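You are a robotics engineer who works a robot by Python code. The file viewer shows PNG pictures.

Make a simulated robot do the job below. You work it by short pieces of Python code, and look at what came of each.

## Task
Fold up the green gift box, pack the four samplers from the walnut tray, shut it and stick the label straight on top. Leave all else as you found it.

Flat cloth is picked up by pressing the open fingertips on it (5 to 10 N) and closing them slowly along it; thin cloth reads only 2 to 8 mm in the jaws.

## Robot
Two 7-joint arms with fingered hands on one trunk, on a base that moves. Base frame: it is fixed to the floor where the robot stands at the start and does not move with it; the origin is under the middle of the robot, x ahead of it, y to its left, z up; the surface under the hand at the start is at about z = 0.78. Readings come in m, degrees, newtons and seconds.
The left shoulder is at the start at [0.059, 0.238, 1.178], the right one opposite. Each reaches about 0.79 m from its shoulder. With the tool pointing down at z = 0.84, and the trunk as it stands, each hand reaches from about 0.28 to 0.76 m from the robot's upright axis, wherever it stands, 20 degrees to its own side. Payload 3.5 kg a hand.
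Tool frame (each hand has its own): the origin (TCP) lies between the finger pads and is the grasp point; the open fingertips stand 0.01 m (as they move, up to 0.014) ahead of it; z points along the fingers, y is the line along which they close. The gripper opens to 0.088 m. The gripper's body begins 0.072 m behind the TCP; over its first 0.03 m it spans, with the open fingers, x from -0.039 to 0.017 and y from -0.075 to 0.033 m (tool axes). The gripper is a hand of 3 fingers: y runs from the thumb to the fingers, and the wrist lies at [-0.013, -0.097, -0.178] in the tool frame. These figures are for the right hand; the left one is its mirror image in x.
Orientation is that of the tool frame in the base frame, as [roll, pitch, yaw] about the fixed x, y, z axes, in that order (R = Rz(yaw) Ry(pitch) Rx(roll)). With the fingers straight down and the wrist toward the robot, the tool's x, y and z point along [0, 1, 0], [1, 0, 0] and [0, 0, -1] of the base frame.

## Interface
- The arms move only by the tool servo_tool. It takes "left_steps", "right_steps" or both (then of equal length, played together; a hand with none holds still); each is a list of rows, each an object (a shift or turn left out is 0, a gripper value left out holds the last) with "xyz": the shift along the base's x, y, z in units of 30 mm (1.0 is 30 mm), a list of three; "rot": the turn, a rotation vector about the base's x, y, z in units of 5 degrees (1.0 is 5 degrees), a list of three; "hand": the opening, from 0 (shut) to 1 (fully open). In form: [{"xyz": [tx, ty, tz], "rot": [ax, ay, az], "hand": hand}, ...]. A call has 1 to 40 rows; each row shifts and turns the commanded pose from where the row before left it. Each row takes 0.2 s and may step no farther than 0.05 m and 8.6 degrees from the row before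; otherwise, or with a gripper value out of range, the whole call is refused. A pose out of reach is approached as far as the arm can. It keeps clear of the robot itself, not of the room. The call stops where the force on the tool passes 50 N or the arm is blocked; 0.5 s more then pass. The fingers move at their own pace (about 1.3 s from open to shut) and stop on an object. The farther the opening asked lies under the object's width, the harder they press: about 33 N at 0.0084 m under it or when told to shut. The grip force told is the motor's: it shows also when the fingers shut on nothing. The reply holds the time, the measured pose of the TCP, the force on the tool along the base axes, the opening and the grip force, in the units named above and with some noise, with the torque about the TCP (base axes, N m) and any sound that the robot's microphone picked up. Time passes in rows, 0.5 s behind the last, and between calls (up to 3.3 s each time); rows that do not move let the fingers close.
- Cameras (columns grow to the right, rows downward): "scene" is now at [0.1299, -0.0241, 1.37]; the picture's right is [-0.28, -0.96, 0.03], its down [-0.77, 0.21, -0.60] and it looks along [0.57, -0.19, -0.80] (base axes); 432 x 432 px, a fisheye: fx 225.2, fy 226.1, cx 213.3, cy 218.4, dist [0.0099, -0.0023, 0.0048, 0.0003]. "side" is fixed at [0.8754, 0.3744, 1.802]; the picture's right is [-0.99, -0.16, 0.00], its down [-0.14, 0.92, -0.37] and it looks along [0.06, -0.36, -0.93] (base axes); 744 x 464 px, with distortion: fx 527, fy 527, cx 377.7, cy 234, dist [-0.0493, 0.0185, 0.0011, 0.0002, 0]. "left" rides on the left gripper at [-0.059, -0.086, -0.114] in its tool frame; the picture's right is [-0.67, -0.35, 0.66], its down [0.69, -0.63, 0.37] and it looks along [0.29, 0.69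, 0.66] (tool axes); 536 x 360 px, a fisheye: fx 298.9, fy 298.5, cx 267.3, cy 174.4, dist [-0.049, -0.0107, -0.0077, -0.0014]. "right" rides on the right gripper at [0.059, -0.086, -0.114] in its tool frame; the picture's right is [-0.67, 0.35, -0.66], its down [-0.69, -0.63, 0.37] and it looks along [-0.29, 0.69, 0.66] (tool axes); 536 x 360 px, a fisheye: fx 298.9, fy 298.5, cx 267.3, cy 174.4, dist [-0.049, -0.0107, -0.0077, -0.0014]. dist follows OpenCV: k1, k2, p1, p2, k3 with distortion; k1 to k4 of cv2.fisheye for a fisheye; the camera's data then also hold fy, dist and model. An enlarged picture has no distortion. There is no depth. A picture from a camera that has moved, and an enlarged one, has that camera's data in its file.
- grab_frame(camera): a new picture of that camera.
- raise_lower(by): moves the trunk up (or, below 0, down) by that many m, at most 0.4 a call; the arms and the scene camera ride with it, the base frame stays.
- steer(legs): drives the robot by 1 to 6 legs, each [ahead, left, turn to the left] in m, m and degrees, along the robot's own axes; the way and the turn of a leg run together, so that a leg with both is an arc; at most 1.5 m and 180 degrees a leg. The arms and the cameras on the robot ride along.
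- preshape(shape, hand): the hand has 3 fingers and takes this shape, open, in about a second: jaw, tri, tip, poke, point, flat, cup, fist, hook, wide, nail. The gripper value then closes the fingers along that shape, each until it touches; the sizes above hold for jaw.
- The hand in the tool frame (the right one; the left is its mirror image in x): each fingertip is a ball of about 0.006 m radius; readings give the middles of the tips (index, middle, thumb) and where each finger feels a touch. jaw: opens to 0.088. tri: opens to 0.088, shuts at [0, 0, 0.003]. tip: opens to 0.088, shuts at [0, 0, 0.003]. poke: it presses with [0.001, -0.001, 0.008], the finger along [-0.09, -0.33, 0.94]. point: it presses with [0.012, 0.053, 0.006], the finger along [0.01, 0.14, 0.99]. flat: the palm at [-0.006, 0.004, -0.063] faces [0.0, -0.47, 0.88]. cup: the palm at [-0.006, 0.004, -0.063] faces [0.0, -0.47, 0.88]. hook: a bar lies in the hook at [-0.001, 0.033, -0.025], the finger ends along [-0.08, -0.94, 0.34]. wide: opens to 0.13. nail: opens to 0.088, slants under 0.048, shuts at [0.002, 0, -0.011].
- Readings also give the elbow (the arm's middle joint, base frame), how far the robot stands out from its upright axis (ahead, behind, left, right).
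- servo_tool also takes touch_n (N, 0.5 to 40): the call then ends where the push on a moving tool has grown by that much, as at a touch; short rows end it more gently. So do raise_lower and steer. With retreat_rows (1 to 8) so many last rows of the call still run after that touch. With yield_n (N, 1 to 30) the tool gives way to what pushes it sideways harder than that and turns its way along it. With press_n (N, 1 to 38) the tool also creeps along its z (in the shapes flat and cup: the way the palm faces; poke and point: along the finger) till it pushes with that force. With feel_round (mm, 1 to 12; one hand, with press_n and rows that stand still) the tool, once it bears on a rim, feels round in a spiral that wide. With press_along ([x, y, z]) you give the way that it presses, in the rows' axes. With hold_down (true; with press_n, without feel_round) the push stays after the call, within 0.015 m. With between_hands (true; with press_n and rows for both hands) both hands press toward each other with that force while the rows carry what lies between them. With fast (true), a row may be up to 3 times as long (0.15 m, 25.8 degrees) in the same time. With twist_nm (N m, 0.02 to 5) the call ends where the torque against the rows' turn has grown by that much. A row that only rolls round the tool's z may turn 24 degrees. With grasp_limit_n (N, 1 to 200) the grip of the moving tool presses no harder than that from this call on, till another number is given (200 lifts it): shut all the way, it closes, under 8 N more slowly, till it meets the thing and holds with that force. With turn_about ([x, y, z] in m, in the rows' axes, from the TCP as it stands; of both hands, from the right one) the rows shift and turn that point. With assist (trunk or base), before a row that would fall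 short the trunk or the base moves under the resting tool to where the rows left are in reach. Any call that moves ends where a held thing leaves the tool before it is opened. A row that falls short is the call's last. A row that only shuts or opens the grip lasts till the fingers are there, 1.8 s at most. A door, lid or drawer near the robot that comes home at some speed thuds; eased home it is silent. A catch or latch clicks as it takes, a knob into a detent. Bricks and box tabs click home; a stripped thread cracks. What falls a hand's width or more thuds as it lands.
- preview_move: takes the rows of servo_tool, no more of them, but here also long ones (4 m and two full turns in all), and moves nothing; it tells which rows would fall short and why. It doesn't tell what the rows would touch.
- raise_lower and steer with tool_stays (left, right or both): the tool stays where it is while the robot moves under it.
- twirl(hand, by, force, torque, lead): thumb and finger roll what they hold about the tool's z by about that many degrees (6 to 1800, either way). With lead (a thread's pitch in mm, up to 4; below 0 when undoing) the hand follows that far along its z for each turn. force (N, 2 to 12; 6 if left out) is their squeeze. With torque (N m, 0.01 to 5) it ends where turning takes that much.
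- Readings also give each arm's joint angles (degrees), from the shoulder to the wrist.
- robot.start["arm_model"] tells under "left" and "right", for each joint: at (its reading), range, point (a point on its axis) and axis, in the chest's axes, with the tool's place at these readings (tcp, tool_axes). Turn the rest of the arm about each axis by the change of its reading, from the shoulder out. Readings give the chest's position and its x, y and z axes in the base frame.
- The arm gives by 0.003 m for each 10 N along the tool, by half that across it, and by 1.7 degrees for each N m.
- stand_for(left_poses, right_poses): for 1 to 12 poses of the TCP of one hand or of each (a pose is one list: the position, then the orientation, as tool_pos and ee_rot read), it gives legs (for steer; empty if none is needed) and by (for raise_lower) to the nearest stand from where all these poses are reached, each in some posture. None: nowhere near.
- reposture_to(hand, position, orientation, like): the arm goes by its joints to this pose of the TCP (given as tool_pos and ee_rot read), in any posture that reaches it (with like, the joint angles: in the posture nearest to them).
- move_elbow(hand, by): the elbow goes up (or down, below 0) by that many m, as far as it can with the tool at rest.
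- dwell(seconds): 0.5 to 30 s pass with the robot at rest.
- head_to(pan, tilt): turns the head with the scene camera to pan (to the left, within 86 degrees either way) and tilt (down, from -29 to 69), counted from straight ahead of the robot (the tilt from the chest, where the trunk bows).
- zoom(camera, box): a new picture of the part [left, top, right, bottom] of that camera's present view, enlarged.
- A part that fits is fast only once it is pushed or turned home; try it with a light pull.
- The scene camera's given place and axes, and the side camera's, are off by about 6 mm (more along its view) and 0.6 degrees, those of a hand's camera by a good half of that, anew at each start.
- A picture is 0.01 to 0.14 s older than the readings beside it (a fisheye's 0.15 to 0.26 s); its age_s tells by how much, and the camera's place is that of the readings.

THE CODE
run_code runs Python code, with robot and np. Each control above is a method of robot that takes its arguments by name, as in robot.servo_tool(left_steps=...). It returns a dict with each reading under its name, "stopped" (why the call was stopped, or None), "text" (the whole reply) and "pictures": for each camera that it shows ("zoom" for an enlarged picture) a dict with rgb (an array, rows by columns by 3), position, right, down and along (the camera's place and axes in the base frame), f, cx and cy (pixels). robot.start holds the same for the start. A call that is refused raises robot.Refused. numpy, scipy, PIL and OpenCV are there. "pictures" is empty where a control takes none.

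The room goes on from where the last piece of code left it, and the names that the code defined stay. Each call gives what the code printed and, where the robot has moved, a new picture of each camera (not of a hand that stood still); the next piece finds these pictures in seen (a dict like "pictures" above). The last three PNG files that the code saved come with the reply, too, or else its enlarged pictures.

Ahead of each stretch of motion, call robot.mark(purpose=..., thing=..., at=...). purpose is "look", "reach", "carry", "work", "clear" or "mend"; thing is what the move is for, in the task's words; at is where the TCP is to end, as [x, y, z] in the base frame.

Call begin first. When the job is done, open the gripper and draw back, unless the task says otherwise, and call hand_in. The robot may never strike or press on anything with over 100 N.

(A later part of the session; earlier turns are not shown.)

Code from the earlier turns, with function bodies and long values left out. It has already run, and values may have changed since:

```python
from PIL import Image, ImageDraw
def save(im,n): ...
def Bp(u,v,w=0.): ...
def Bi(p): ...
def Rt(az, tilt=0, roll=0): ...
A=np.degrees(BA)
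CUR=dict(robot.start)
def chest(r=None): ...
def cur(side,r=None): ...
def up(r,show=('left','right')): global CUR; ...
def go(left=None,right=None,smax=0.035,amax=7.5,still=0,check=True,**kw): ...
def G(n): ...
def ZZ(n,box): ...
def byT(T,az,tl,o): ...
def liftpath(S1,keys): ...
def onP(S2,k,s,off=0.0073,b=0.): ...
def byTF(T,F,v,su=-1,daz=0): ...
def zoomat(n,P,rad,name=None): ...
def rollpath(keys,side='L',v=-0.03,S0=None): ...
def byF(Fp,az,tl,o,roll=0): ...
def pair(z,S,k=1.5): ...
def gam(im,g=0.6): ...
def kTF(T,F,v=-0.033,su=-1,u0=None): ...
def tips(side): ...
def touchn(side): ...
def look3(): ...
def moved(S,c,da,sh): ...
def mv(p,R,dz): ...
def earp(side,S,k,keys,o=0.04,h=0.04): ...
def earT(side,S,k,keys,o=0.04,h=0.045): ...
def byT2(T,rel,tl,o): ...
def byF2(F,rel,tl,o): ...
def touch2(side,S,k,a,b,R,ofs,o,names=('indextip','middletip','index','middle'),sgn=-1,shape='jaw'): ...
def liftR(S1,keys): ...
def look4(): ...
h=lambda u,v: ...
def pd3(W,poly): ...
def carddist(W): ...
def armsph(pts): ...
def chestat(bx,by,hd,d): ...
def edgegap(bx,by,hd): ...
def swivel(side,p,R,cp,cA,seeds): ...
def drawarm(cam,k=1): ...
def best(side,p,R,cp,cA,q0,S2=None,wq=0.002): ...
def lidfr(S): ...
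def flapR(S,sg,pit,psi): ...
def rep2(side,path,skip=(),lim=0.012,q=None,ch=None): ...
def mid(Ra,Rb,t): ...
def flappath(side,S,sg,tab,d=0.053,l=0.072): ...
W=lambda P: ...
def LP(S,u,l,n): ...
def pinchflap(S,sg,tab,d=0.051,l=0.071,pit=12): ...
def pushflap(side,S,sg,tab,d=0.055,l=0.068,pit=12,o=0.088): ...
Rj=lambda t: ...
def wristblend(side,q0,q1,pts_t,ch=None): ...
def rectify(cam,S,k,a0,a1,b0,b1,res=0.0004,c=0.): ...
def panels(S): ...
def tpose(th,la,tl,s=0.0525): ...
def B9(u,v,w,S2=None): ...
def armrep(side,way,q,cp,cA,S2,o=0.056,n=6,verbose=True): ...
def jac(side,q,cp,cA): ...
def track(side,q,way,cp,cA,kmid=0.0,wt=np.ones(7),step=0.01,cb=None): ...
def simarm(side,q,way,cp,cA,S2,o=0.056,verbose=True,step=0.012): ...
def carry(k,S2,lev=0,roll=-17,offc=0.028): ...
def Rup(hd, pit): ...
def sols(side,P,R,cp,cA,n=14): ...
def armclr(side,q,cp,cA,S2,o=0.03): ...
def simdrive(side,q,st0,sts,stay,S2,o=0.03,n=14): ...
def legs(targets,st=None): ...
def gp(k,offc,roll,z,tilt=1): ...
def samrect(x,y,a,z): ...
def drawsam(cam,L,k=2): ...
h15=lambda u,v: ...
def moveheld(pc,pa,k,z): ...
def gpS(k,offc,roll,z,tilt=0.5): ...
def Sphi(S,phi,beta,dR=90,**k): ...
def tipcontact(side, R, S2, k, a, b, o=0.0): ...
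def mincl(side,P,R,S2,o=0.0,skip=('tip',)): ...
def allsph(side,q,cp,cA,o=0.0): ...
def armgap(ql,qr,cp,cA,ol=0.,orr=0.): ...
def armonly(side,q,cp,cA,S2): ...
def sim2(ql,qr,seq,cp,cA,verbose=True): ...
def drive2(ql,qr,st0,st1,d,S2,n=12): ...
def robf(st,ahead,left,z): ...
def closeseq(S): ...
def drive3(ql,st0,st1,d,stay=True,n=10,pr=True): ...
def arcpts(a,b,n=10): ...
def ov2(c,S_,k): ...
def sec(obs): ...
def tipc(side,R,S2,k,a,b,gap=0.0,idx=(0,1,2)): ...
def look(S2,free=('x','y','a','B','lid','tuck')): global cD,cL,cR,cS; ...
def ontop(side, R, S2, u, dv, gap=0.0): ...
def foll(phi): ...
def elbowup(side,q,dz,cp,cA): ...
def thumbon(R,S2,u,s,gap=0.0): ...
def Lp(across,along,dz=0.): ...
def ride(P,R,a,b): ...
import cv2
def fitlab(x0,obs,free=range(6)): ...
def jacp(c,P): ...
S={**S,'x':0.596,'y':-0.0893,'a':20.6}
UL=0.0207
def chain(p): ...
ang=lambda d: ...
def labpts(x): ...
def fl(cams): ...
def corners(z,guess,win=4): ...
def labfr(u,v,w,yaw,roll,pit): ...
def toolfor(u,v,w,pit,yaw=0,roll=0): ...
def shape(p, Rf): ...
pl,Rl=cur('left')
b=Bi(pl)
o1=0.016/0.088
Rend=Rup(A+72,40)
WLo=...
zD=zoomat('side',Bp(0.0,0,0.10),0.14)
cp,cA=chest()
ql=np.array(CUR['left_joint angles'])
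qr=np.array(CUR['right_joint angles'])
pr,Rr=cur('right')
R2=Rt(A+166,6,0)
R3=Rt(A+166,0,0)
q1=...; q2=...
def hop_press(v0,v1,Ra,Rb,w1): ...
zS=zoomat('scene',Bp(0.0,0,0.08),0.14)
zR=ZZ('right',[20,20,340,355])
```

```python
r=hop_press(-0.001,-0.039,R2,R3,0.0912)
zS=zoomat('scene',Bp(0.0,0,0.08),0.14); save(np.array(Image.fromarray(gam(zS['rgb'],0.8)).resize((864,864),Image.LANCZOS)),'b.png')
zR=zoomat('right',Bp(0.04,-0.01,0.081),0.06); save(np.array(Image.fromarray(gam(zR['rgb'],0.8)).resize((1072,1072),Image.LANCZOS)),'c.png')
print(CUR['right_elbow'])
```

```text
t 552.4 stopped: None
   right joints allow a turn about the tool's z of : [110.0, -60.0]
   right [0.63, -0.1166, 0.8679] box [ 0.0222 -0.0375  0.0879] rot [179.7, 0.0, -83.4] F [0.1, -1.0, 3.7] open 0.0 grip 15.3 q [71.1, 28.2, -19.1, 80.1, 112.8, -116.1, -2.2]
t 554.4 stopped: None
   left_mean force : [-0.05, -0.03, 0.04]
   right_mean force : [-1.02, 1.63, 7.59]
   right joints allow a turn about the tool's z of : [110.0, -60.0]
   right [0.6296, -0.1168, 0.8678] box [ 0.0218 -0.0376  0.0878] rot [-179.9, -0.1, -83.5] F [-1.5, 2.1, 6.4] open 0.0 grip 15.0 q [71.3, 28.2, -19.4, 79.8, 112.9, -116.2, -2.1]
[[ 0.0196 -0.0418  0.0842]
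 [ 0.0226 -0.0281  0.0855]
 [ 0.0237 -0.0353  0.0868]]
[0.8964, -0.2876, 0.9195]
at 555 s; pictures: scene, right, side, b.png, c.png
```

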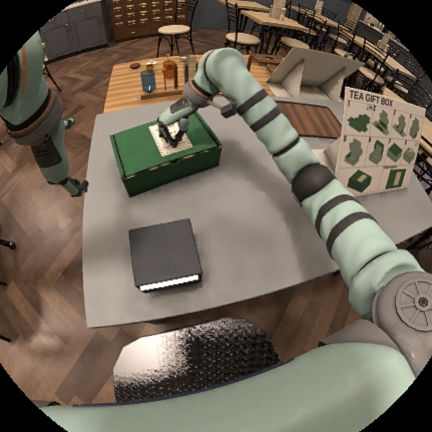

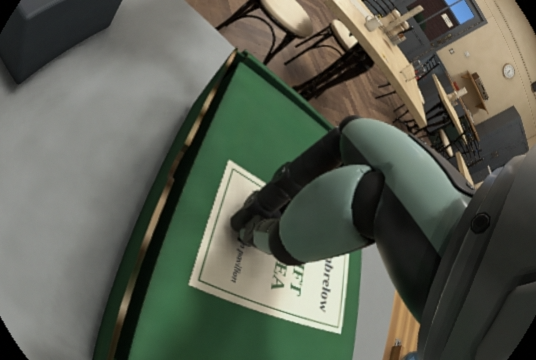

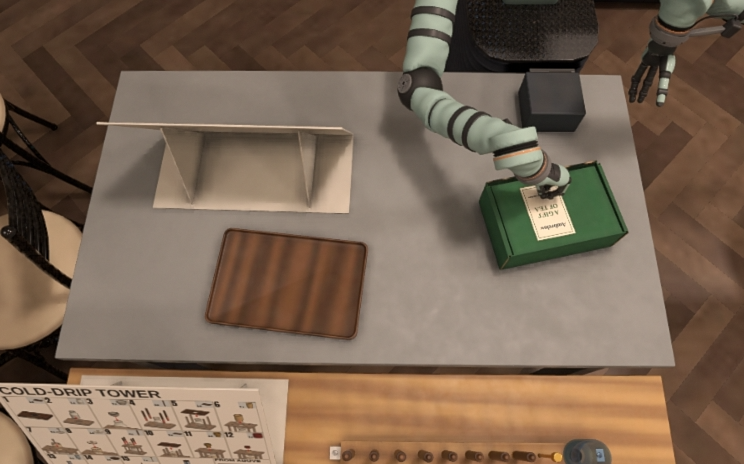

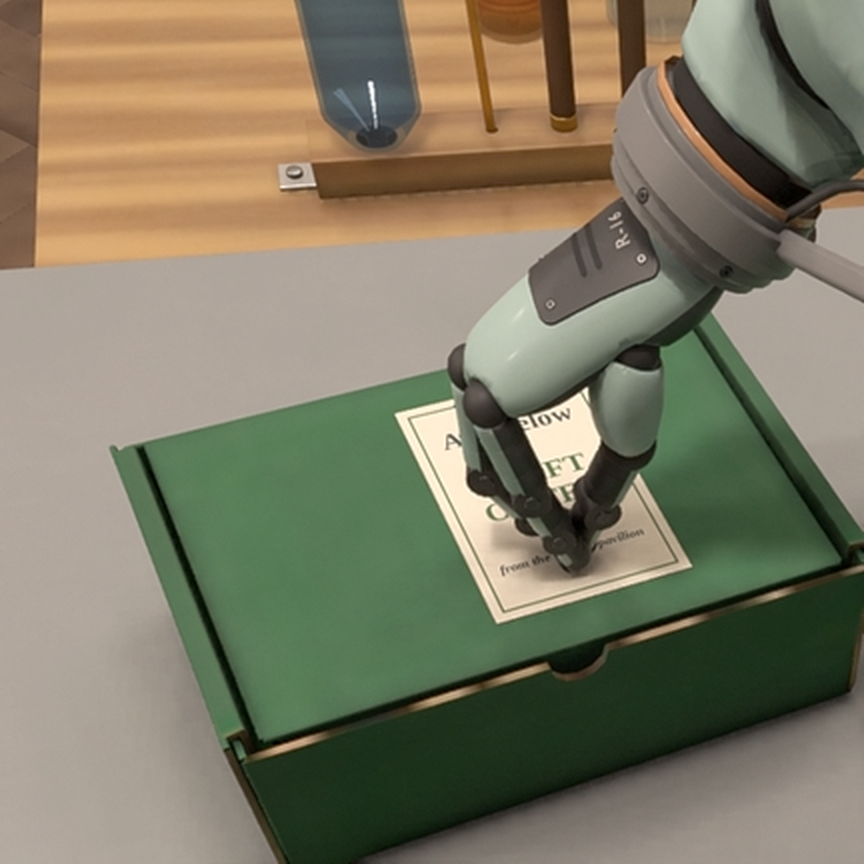

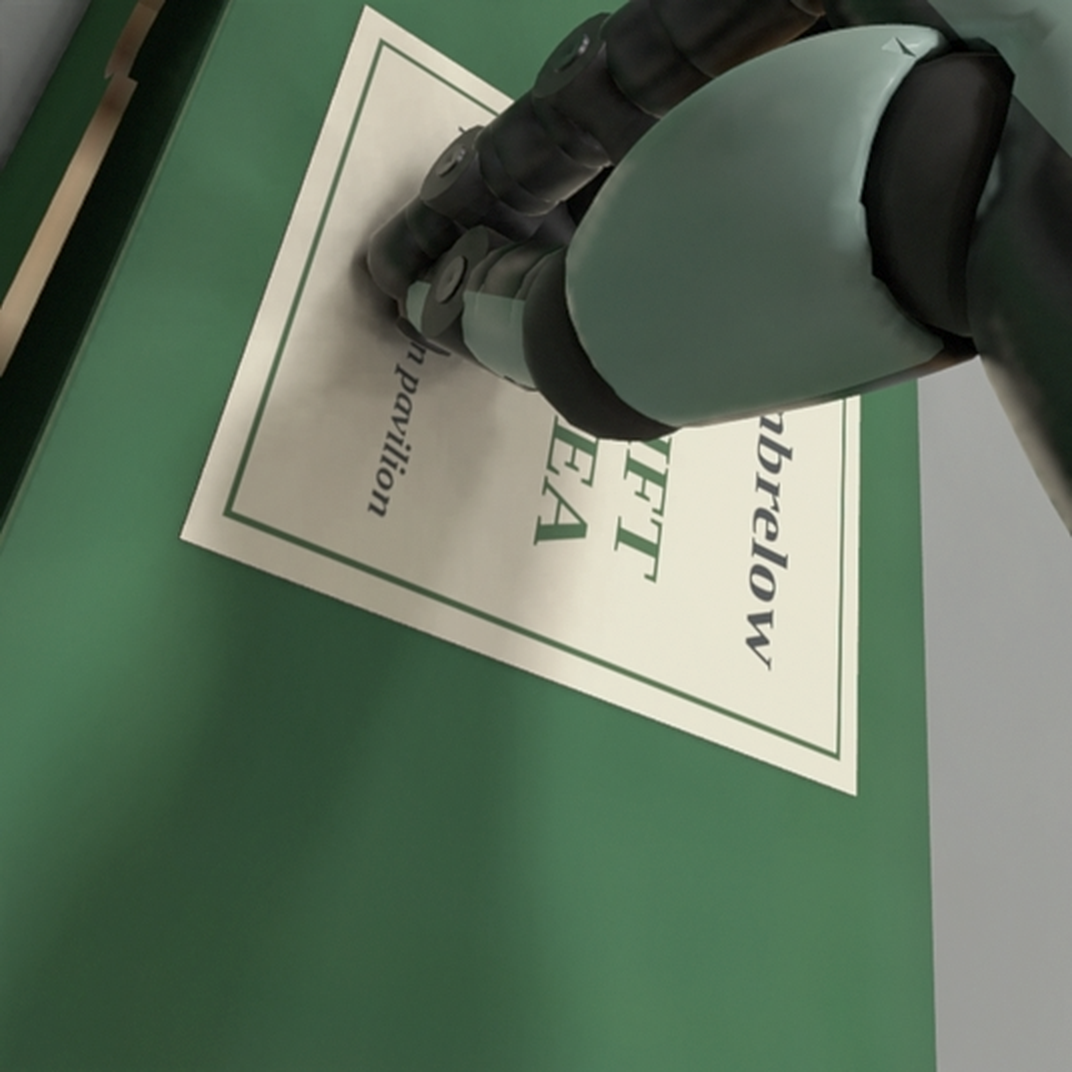

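```python
Pend=Bp(0.07,-0.115,0.24)
sim2(np.array(CUR['left_joint angles']),np.array(CUR['right_joint angles']),[('up',None,(Bp(UL+0.002,-0.04,0.115),R3),S),('end',None,(Pend,R3),S)],*chest())
robot.mark(purpose='clear',thing='label',at=Pend.round(4).tolist())
r=go(right=[(Bp(UL+0.002,-0.039,0.11),R3,None,2),(Pend,R3,1.0,7)],smax=0.03,amax=6)
zD=zoomat('side',Bp(0.0,0,0.08),0.15); save(np.array(Image.fromarray(gam(zD['rgb'],0.8)).resize((1488,924),Image.LANCZOS)),'a.png')
zS=zoomat('scene',Bp(0.0,0,0.06),0.16); save(np.array(Image.fromarray(gam(zS['rgb'],0.8)).resize((864,864),Image.LANCZOS)),'b.png')
```

```text
up      | r [74, 29, -20, 79, 116, -118, 0] e[0.9, -0.28, 0.93] [118, 113, 189, 95] gap 0.175
end     | r [81, 49, -20, 94, 142, -124, 18] e[0.97, -0.28, 1.01] [96, 136, 207, 109] gap 0.194
t 558.2 stopped: None
   right joints allow a turn about the tool's z of : [170.0, -20.0]
   right [0.7018, -0.1722, 1.0184] box [ 0.0699 -0.1148  0.2384] rot [-179.8, -0.1, -83.4] F [-0.2, 0.0, 0.6] open 0.087 grip 0.0 q [81.9, 49.7, -21.0, 94.5, 142.4, -123.1, 18.0]
at 559 s; pictures: scene, right, side, a.png, b.png
```

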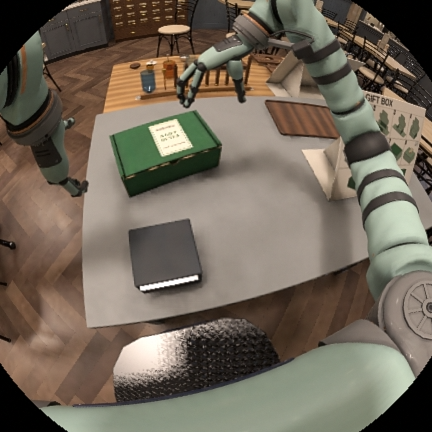

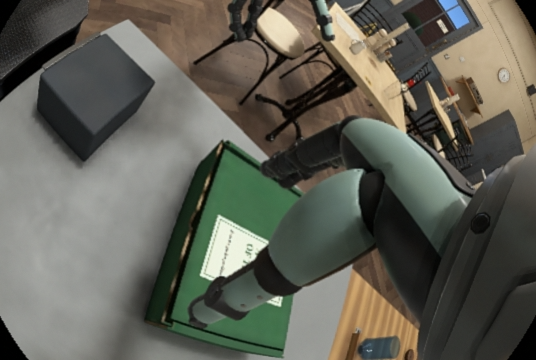

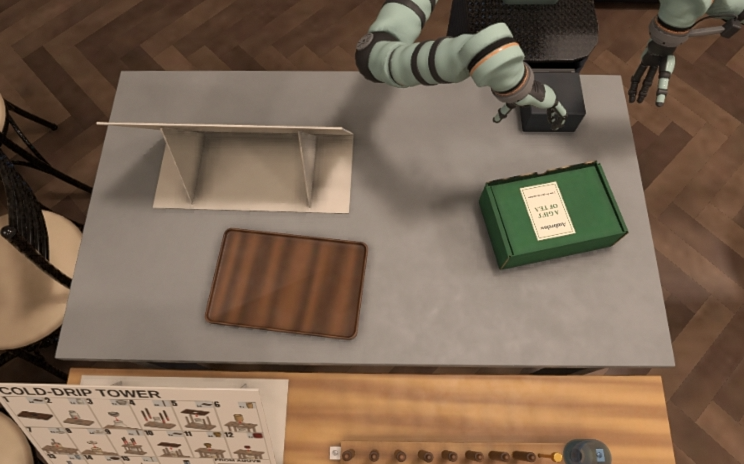

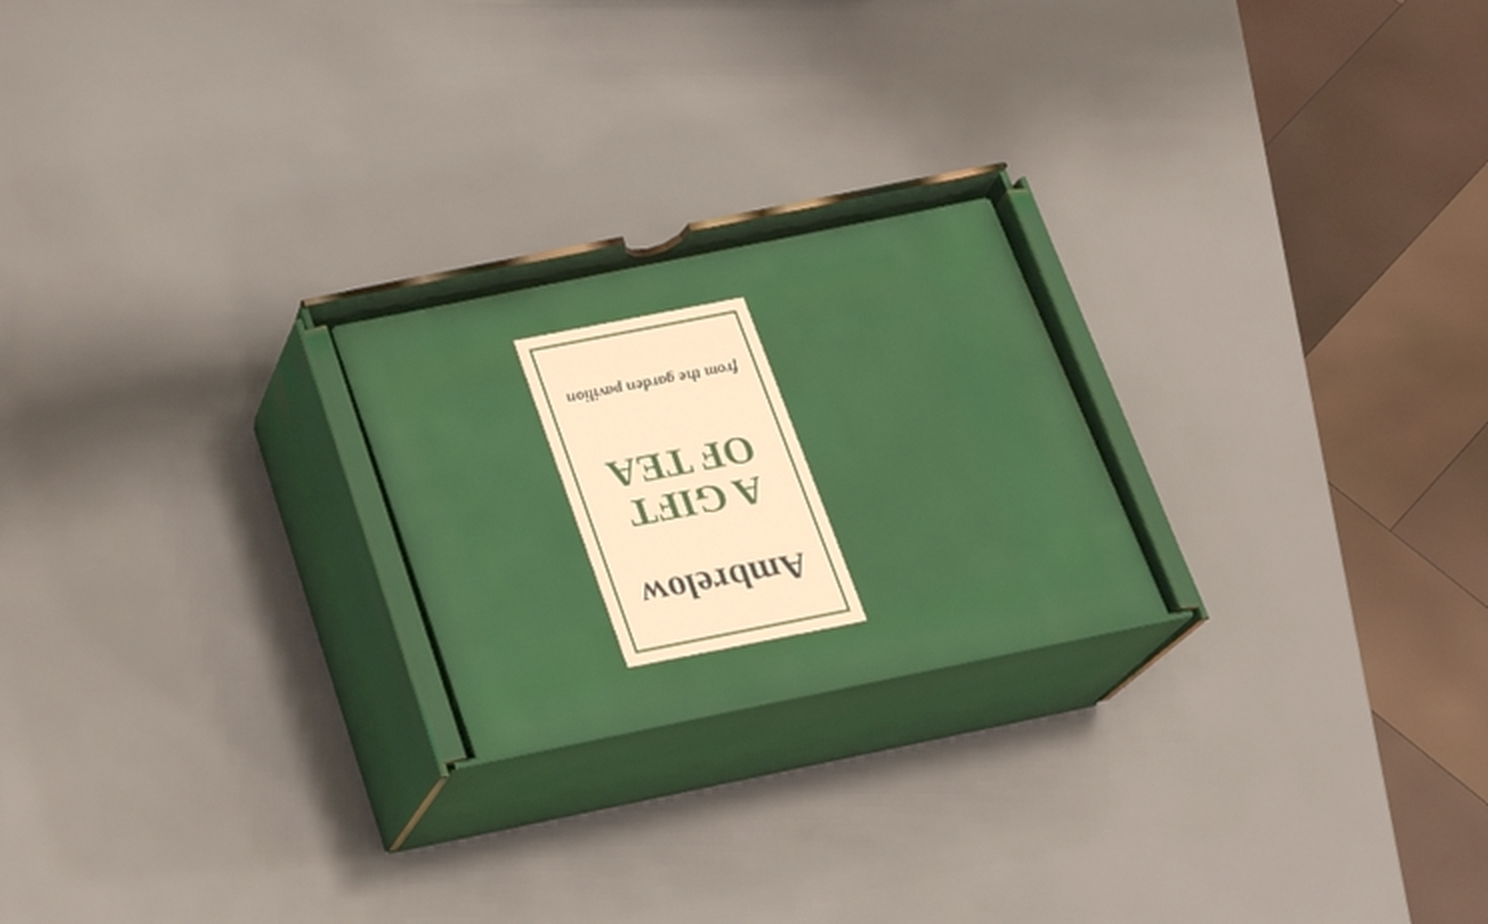

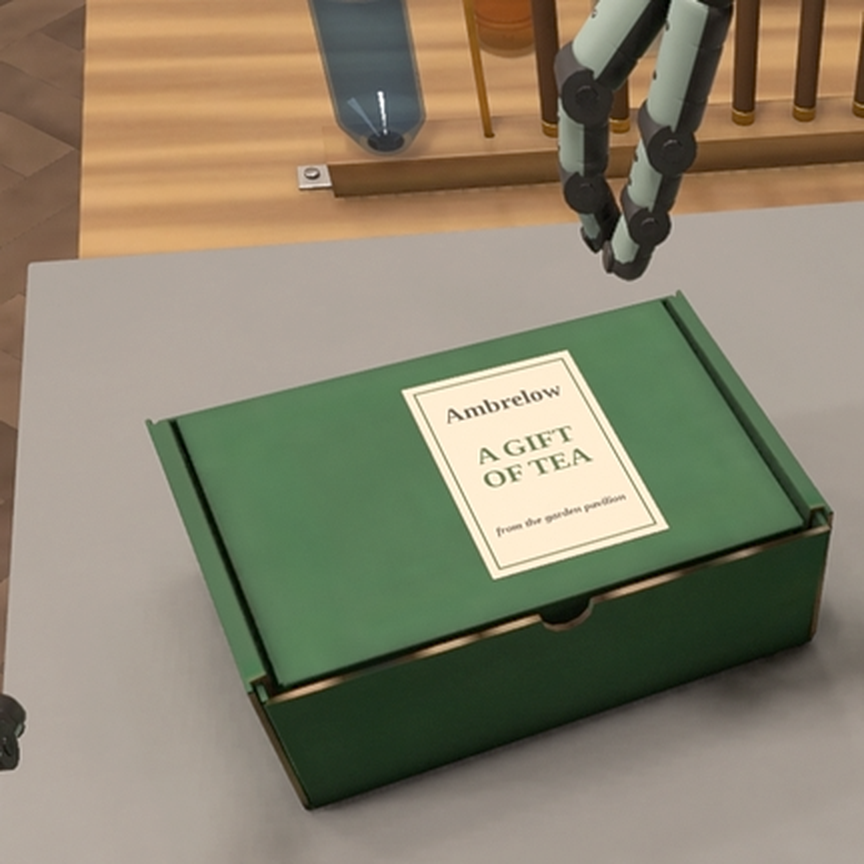

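```python
Hl=cv2.getPerspectiveTransform(np.float32([(990,198),(332,326),(473,757),(1171,616)]),np.float32([[-0.1108,-0.0745],[0.1108,-0.0745],[0.1108,0.0745],[-0.1108,0.0745]]))
Lc=cv2.perspectiveTransform(np.float32([[(745,297),(514,340),(628,667),(867,620)]]),Hl)[0]; print(Lc.round(4),Lc.mean(0).round(4),'yaw',ang(Lc[2]+Lc[3]-Lc[0]-Lc[1])-90,ang(Lc[1]+Lc[2]-Lc[0]-Lc[3]))
s0=robot.start['pictures']['side']['rgb']; s1=G('side')['rgb']
save(np.vstack([s0,s1]),'a.png')
save(np.clip(np.abs(s0.astype(int)-s1).astype(int)*3,0,255).astype(np.uint8),'b.png')
print(CUR['left_opening'],CUR['right_opening'],CUR['left_force'],CUR['right_force'])
```

```text
[[-0.0214 -0.0568]
 [ 0.0555 -0.0575]
 [ 0.0559  0.0564]
 [-0.0203  0.0567]] [ 0.0174 -0.0003] yaw -0.41999817 -0.4
0.081 0.087 [0.4, 0.1, -0.3] [-0.2, 0.0, 0.6]
at 561 s; pictures: a.png, b.png
```

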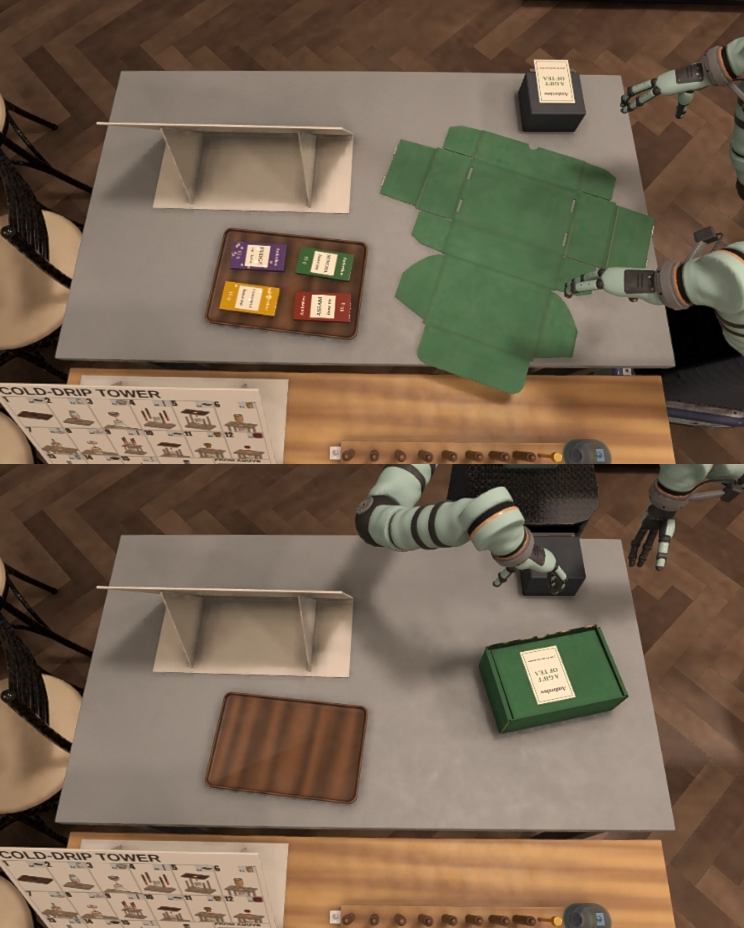

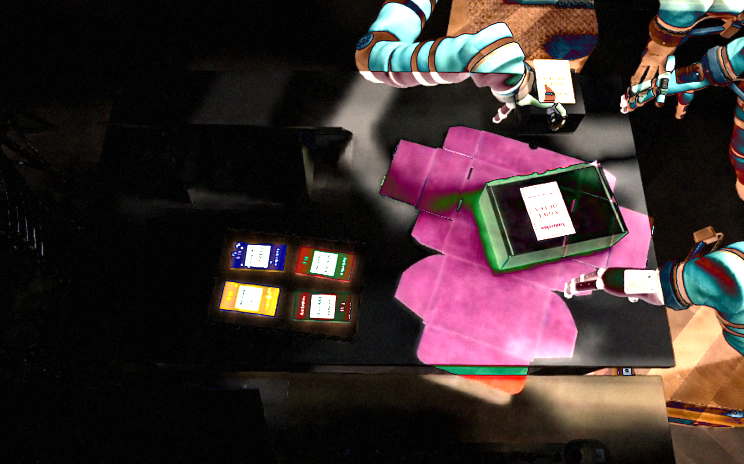

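Request:
hand_in()

```text
Handed in.
```

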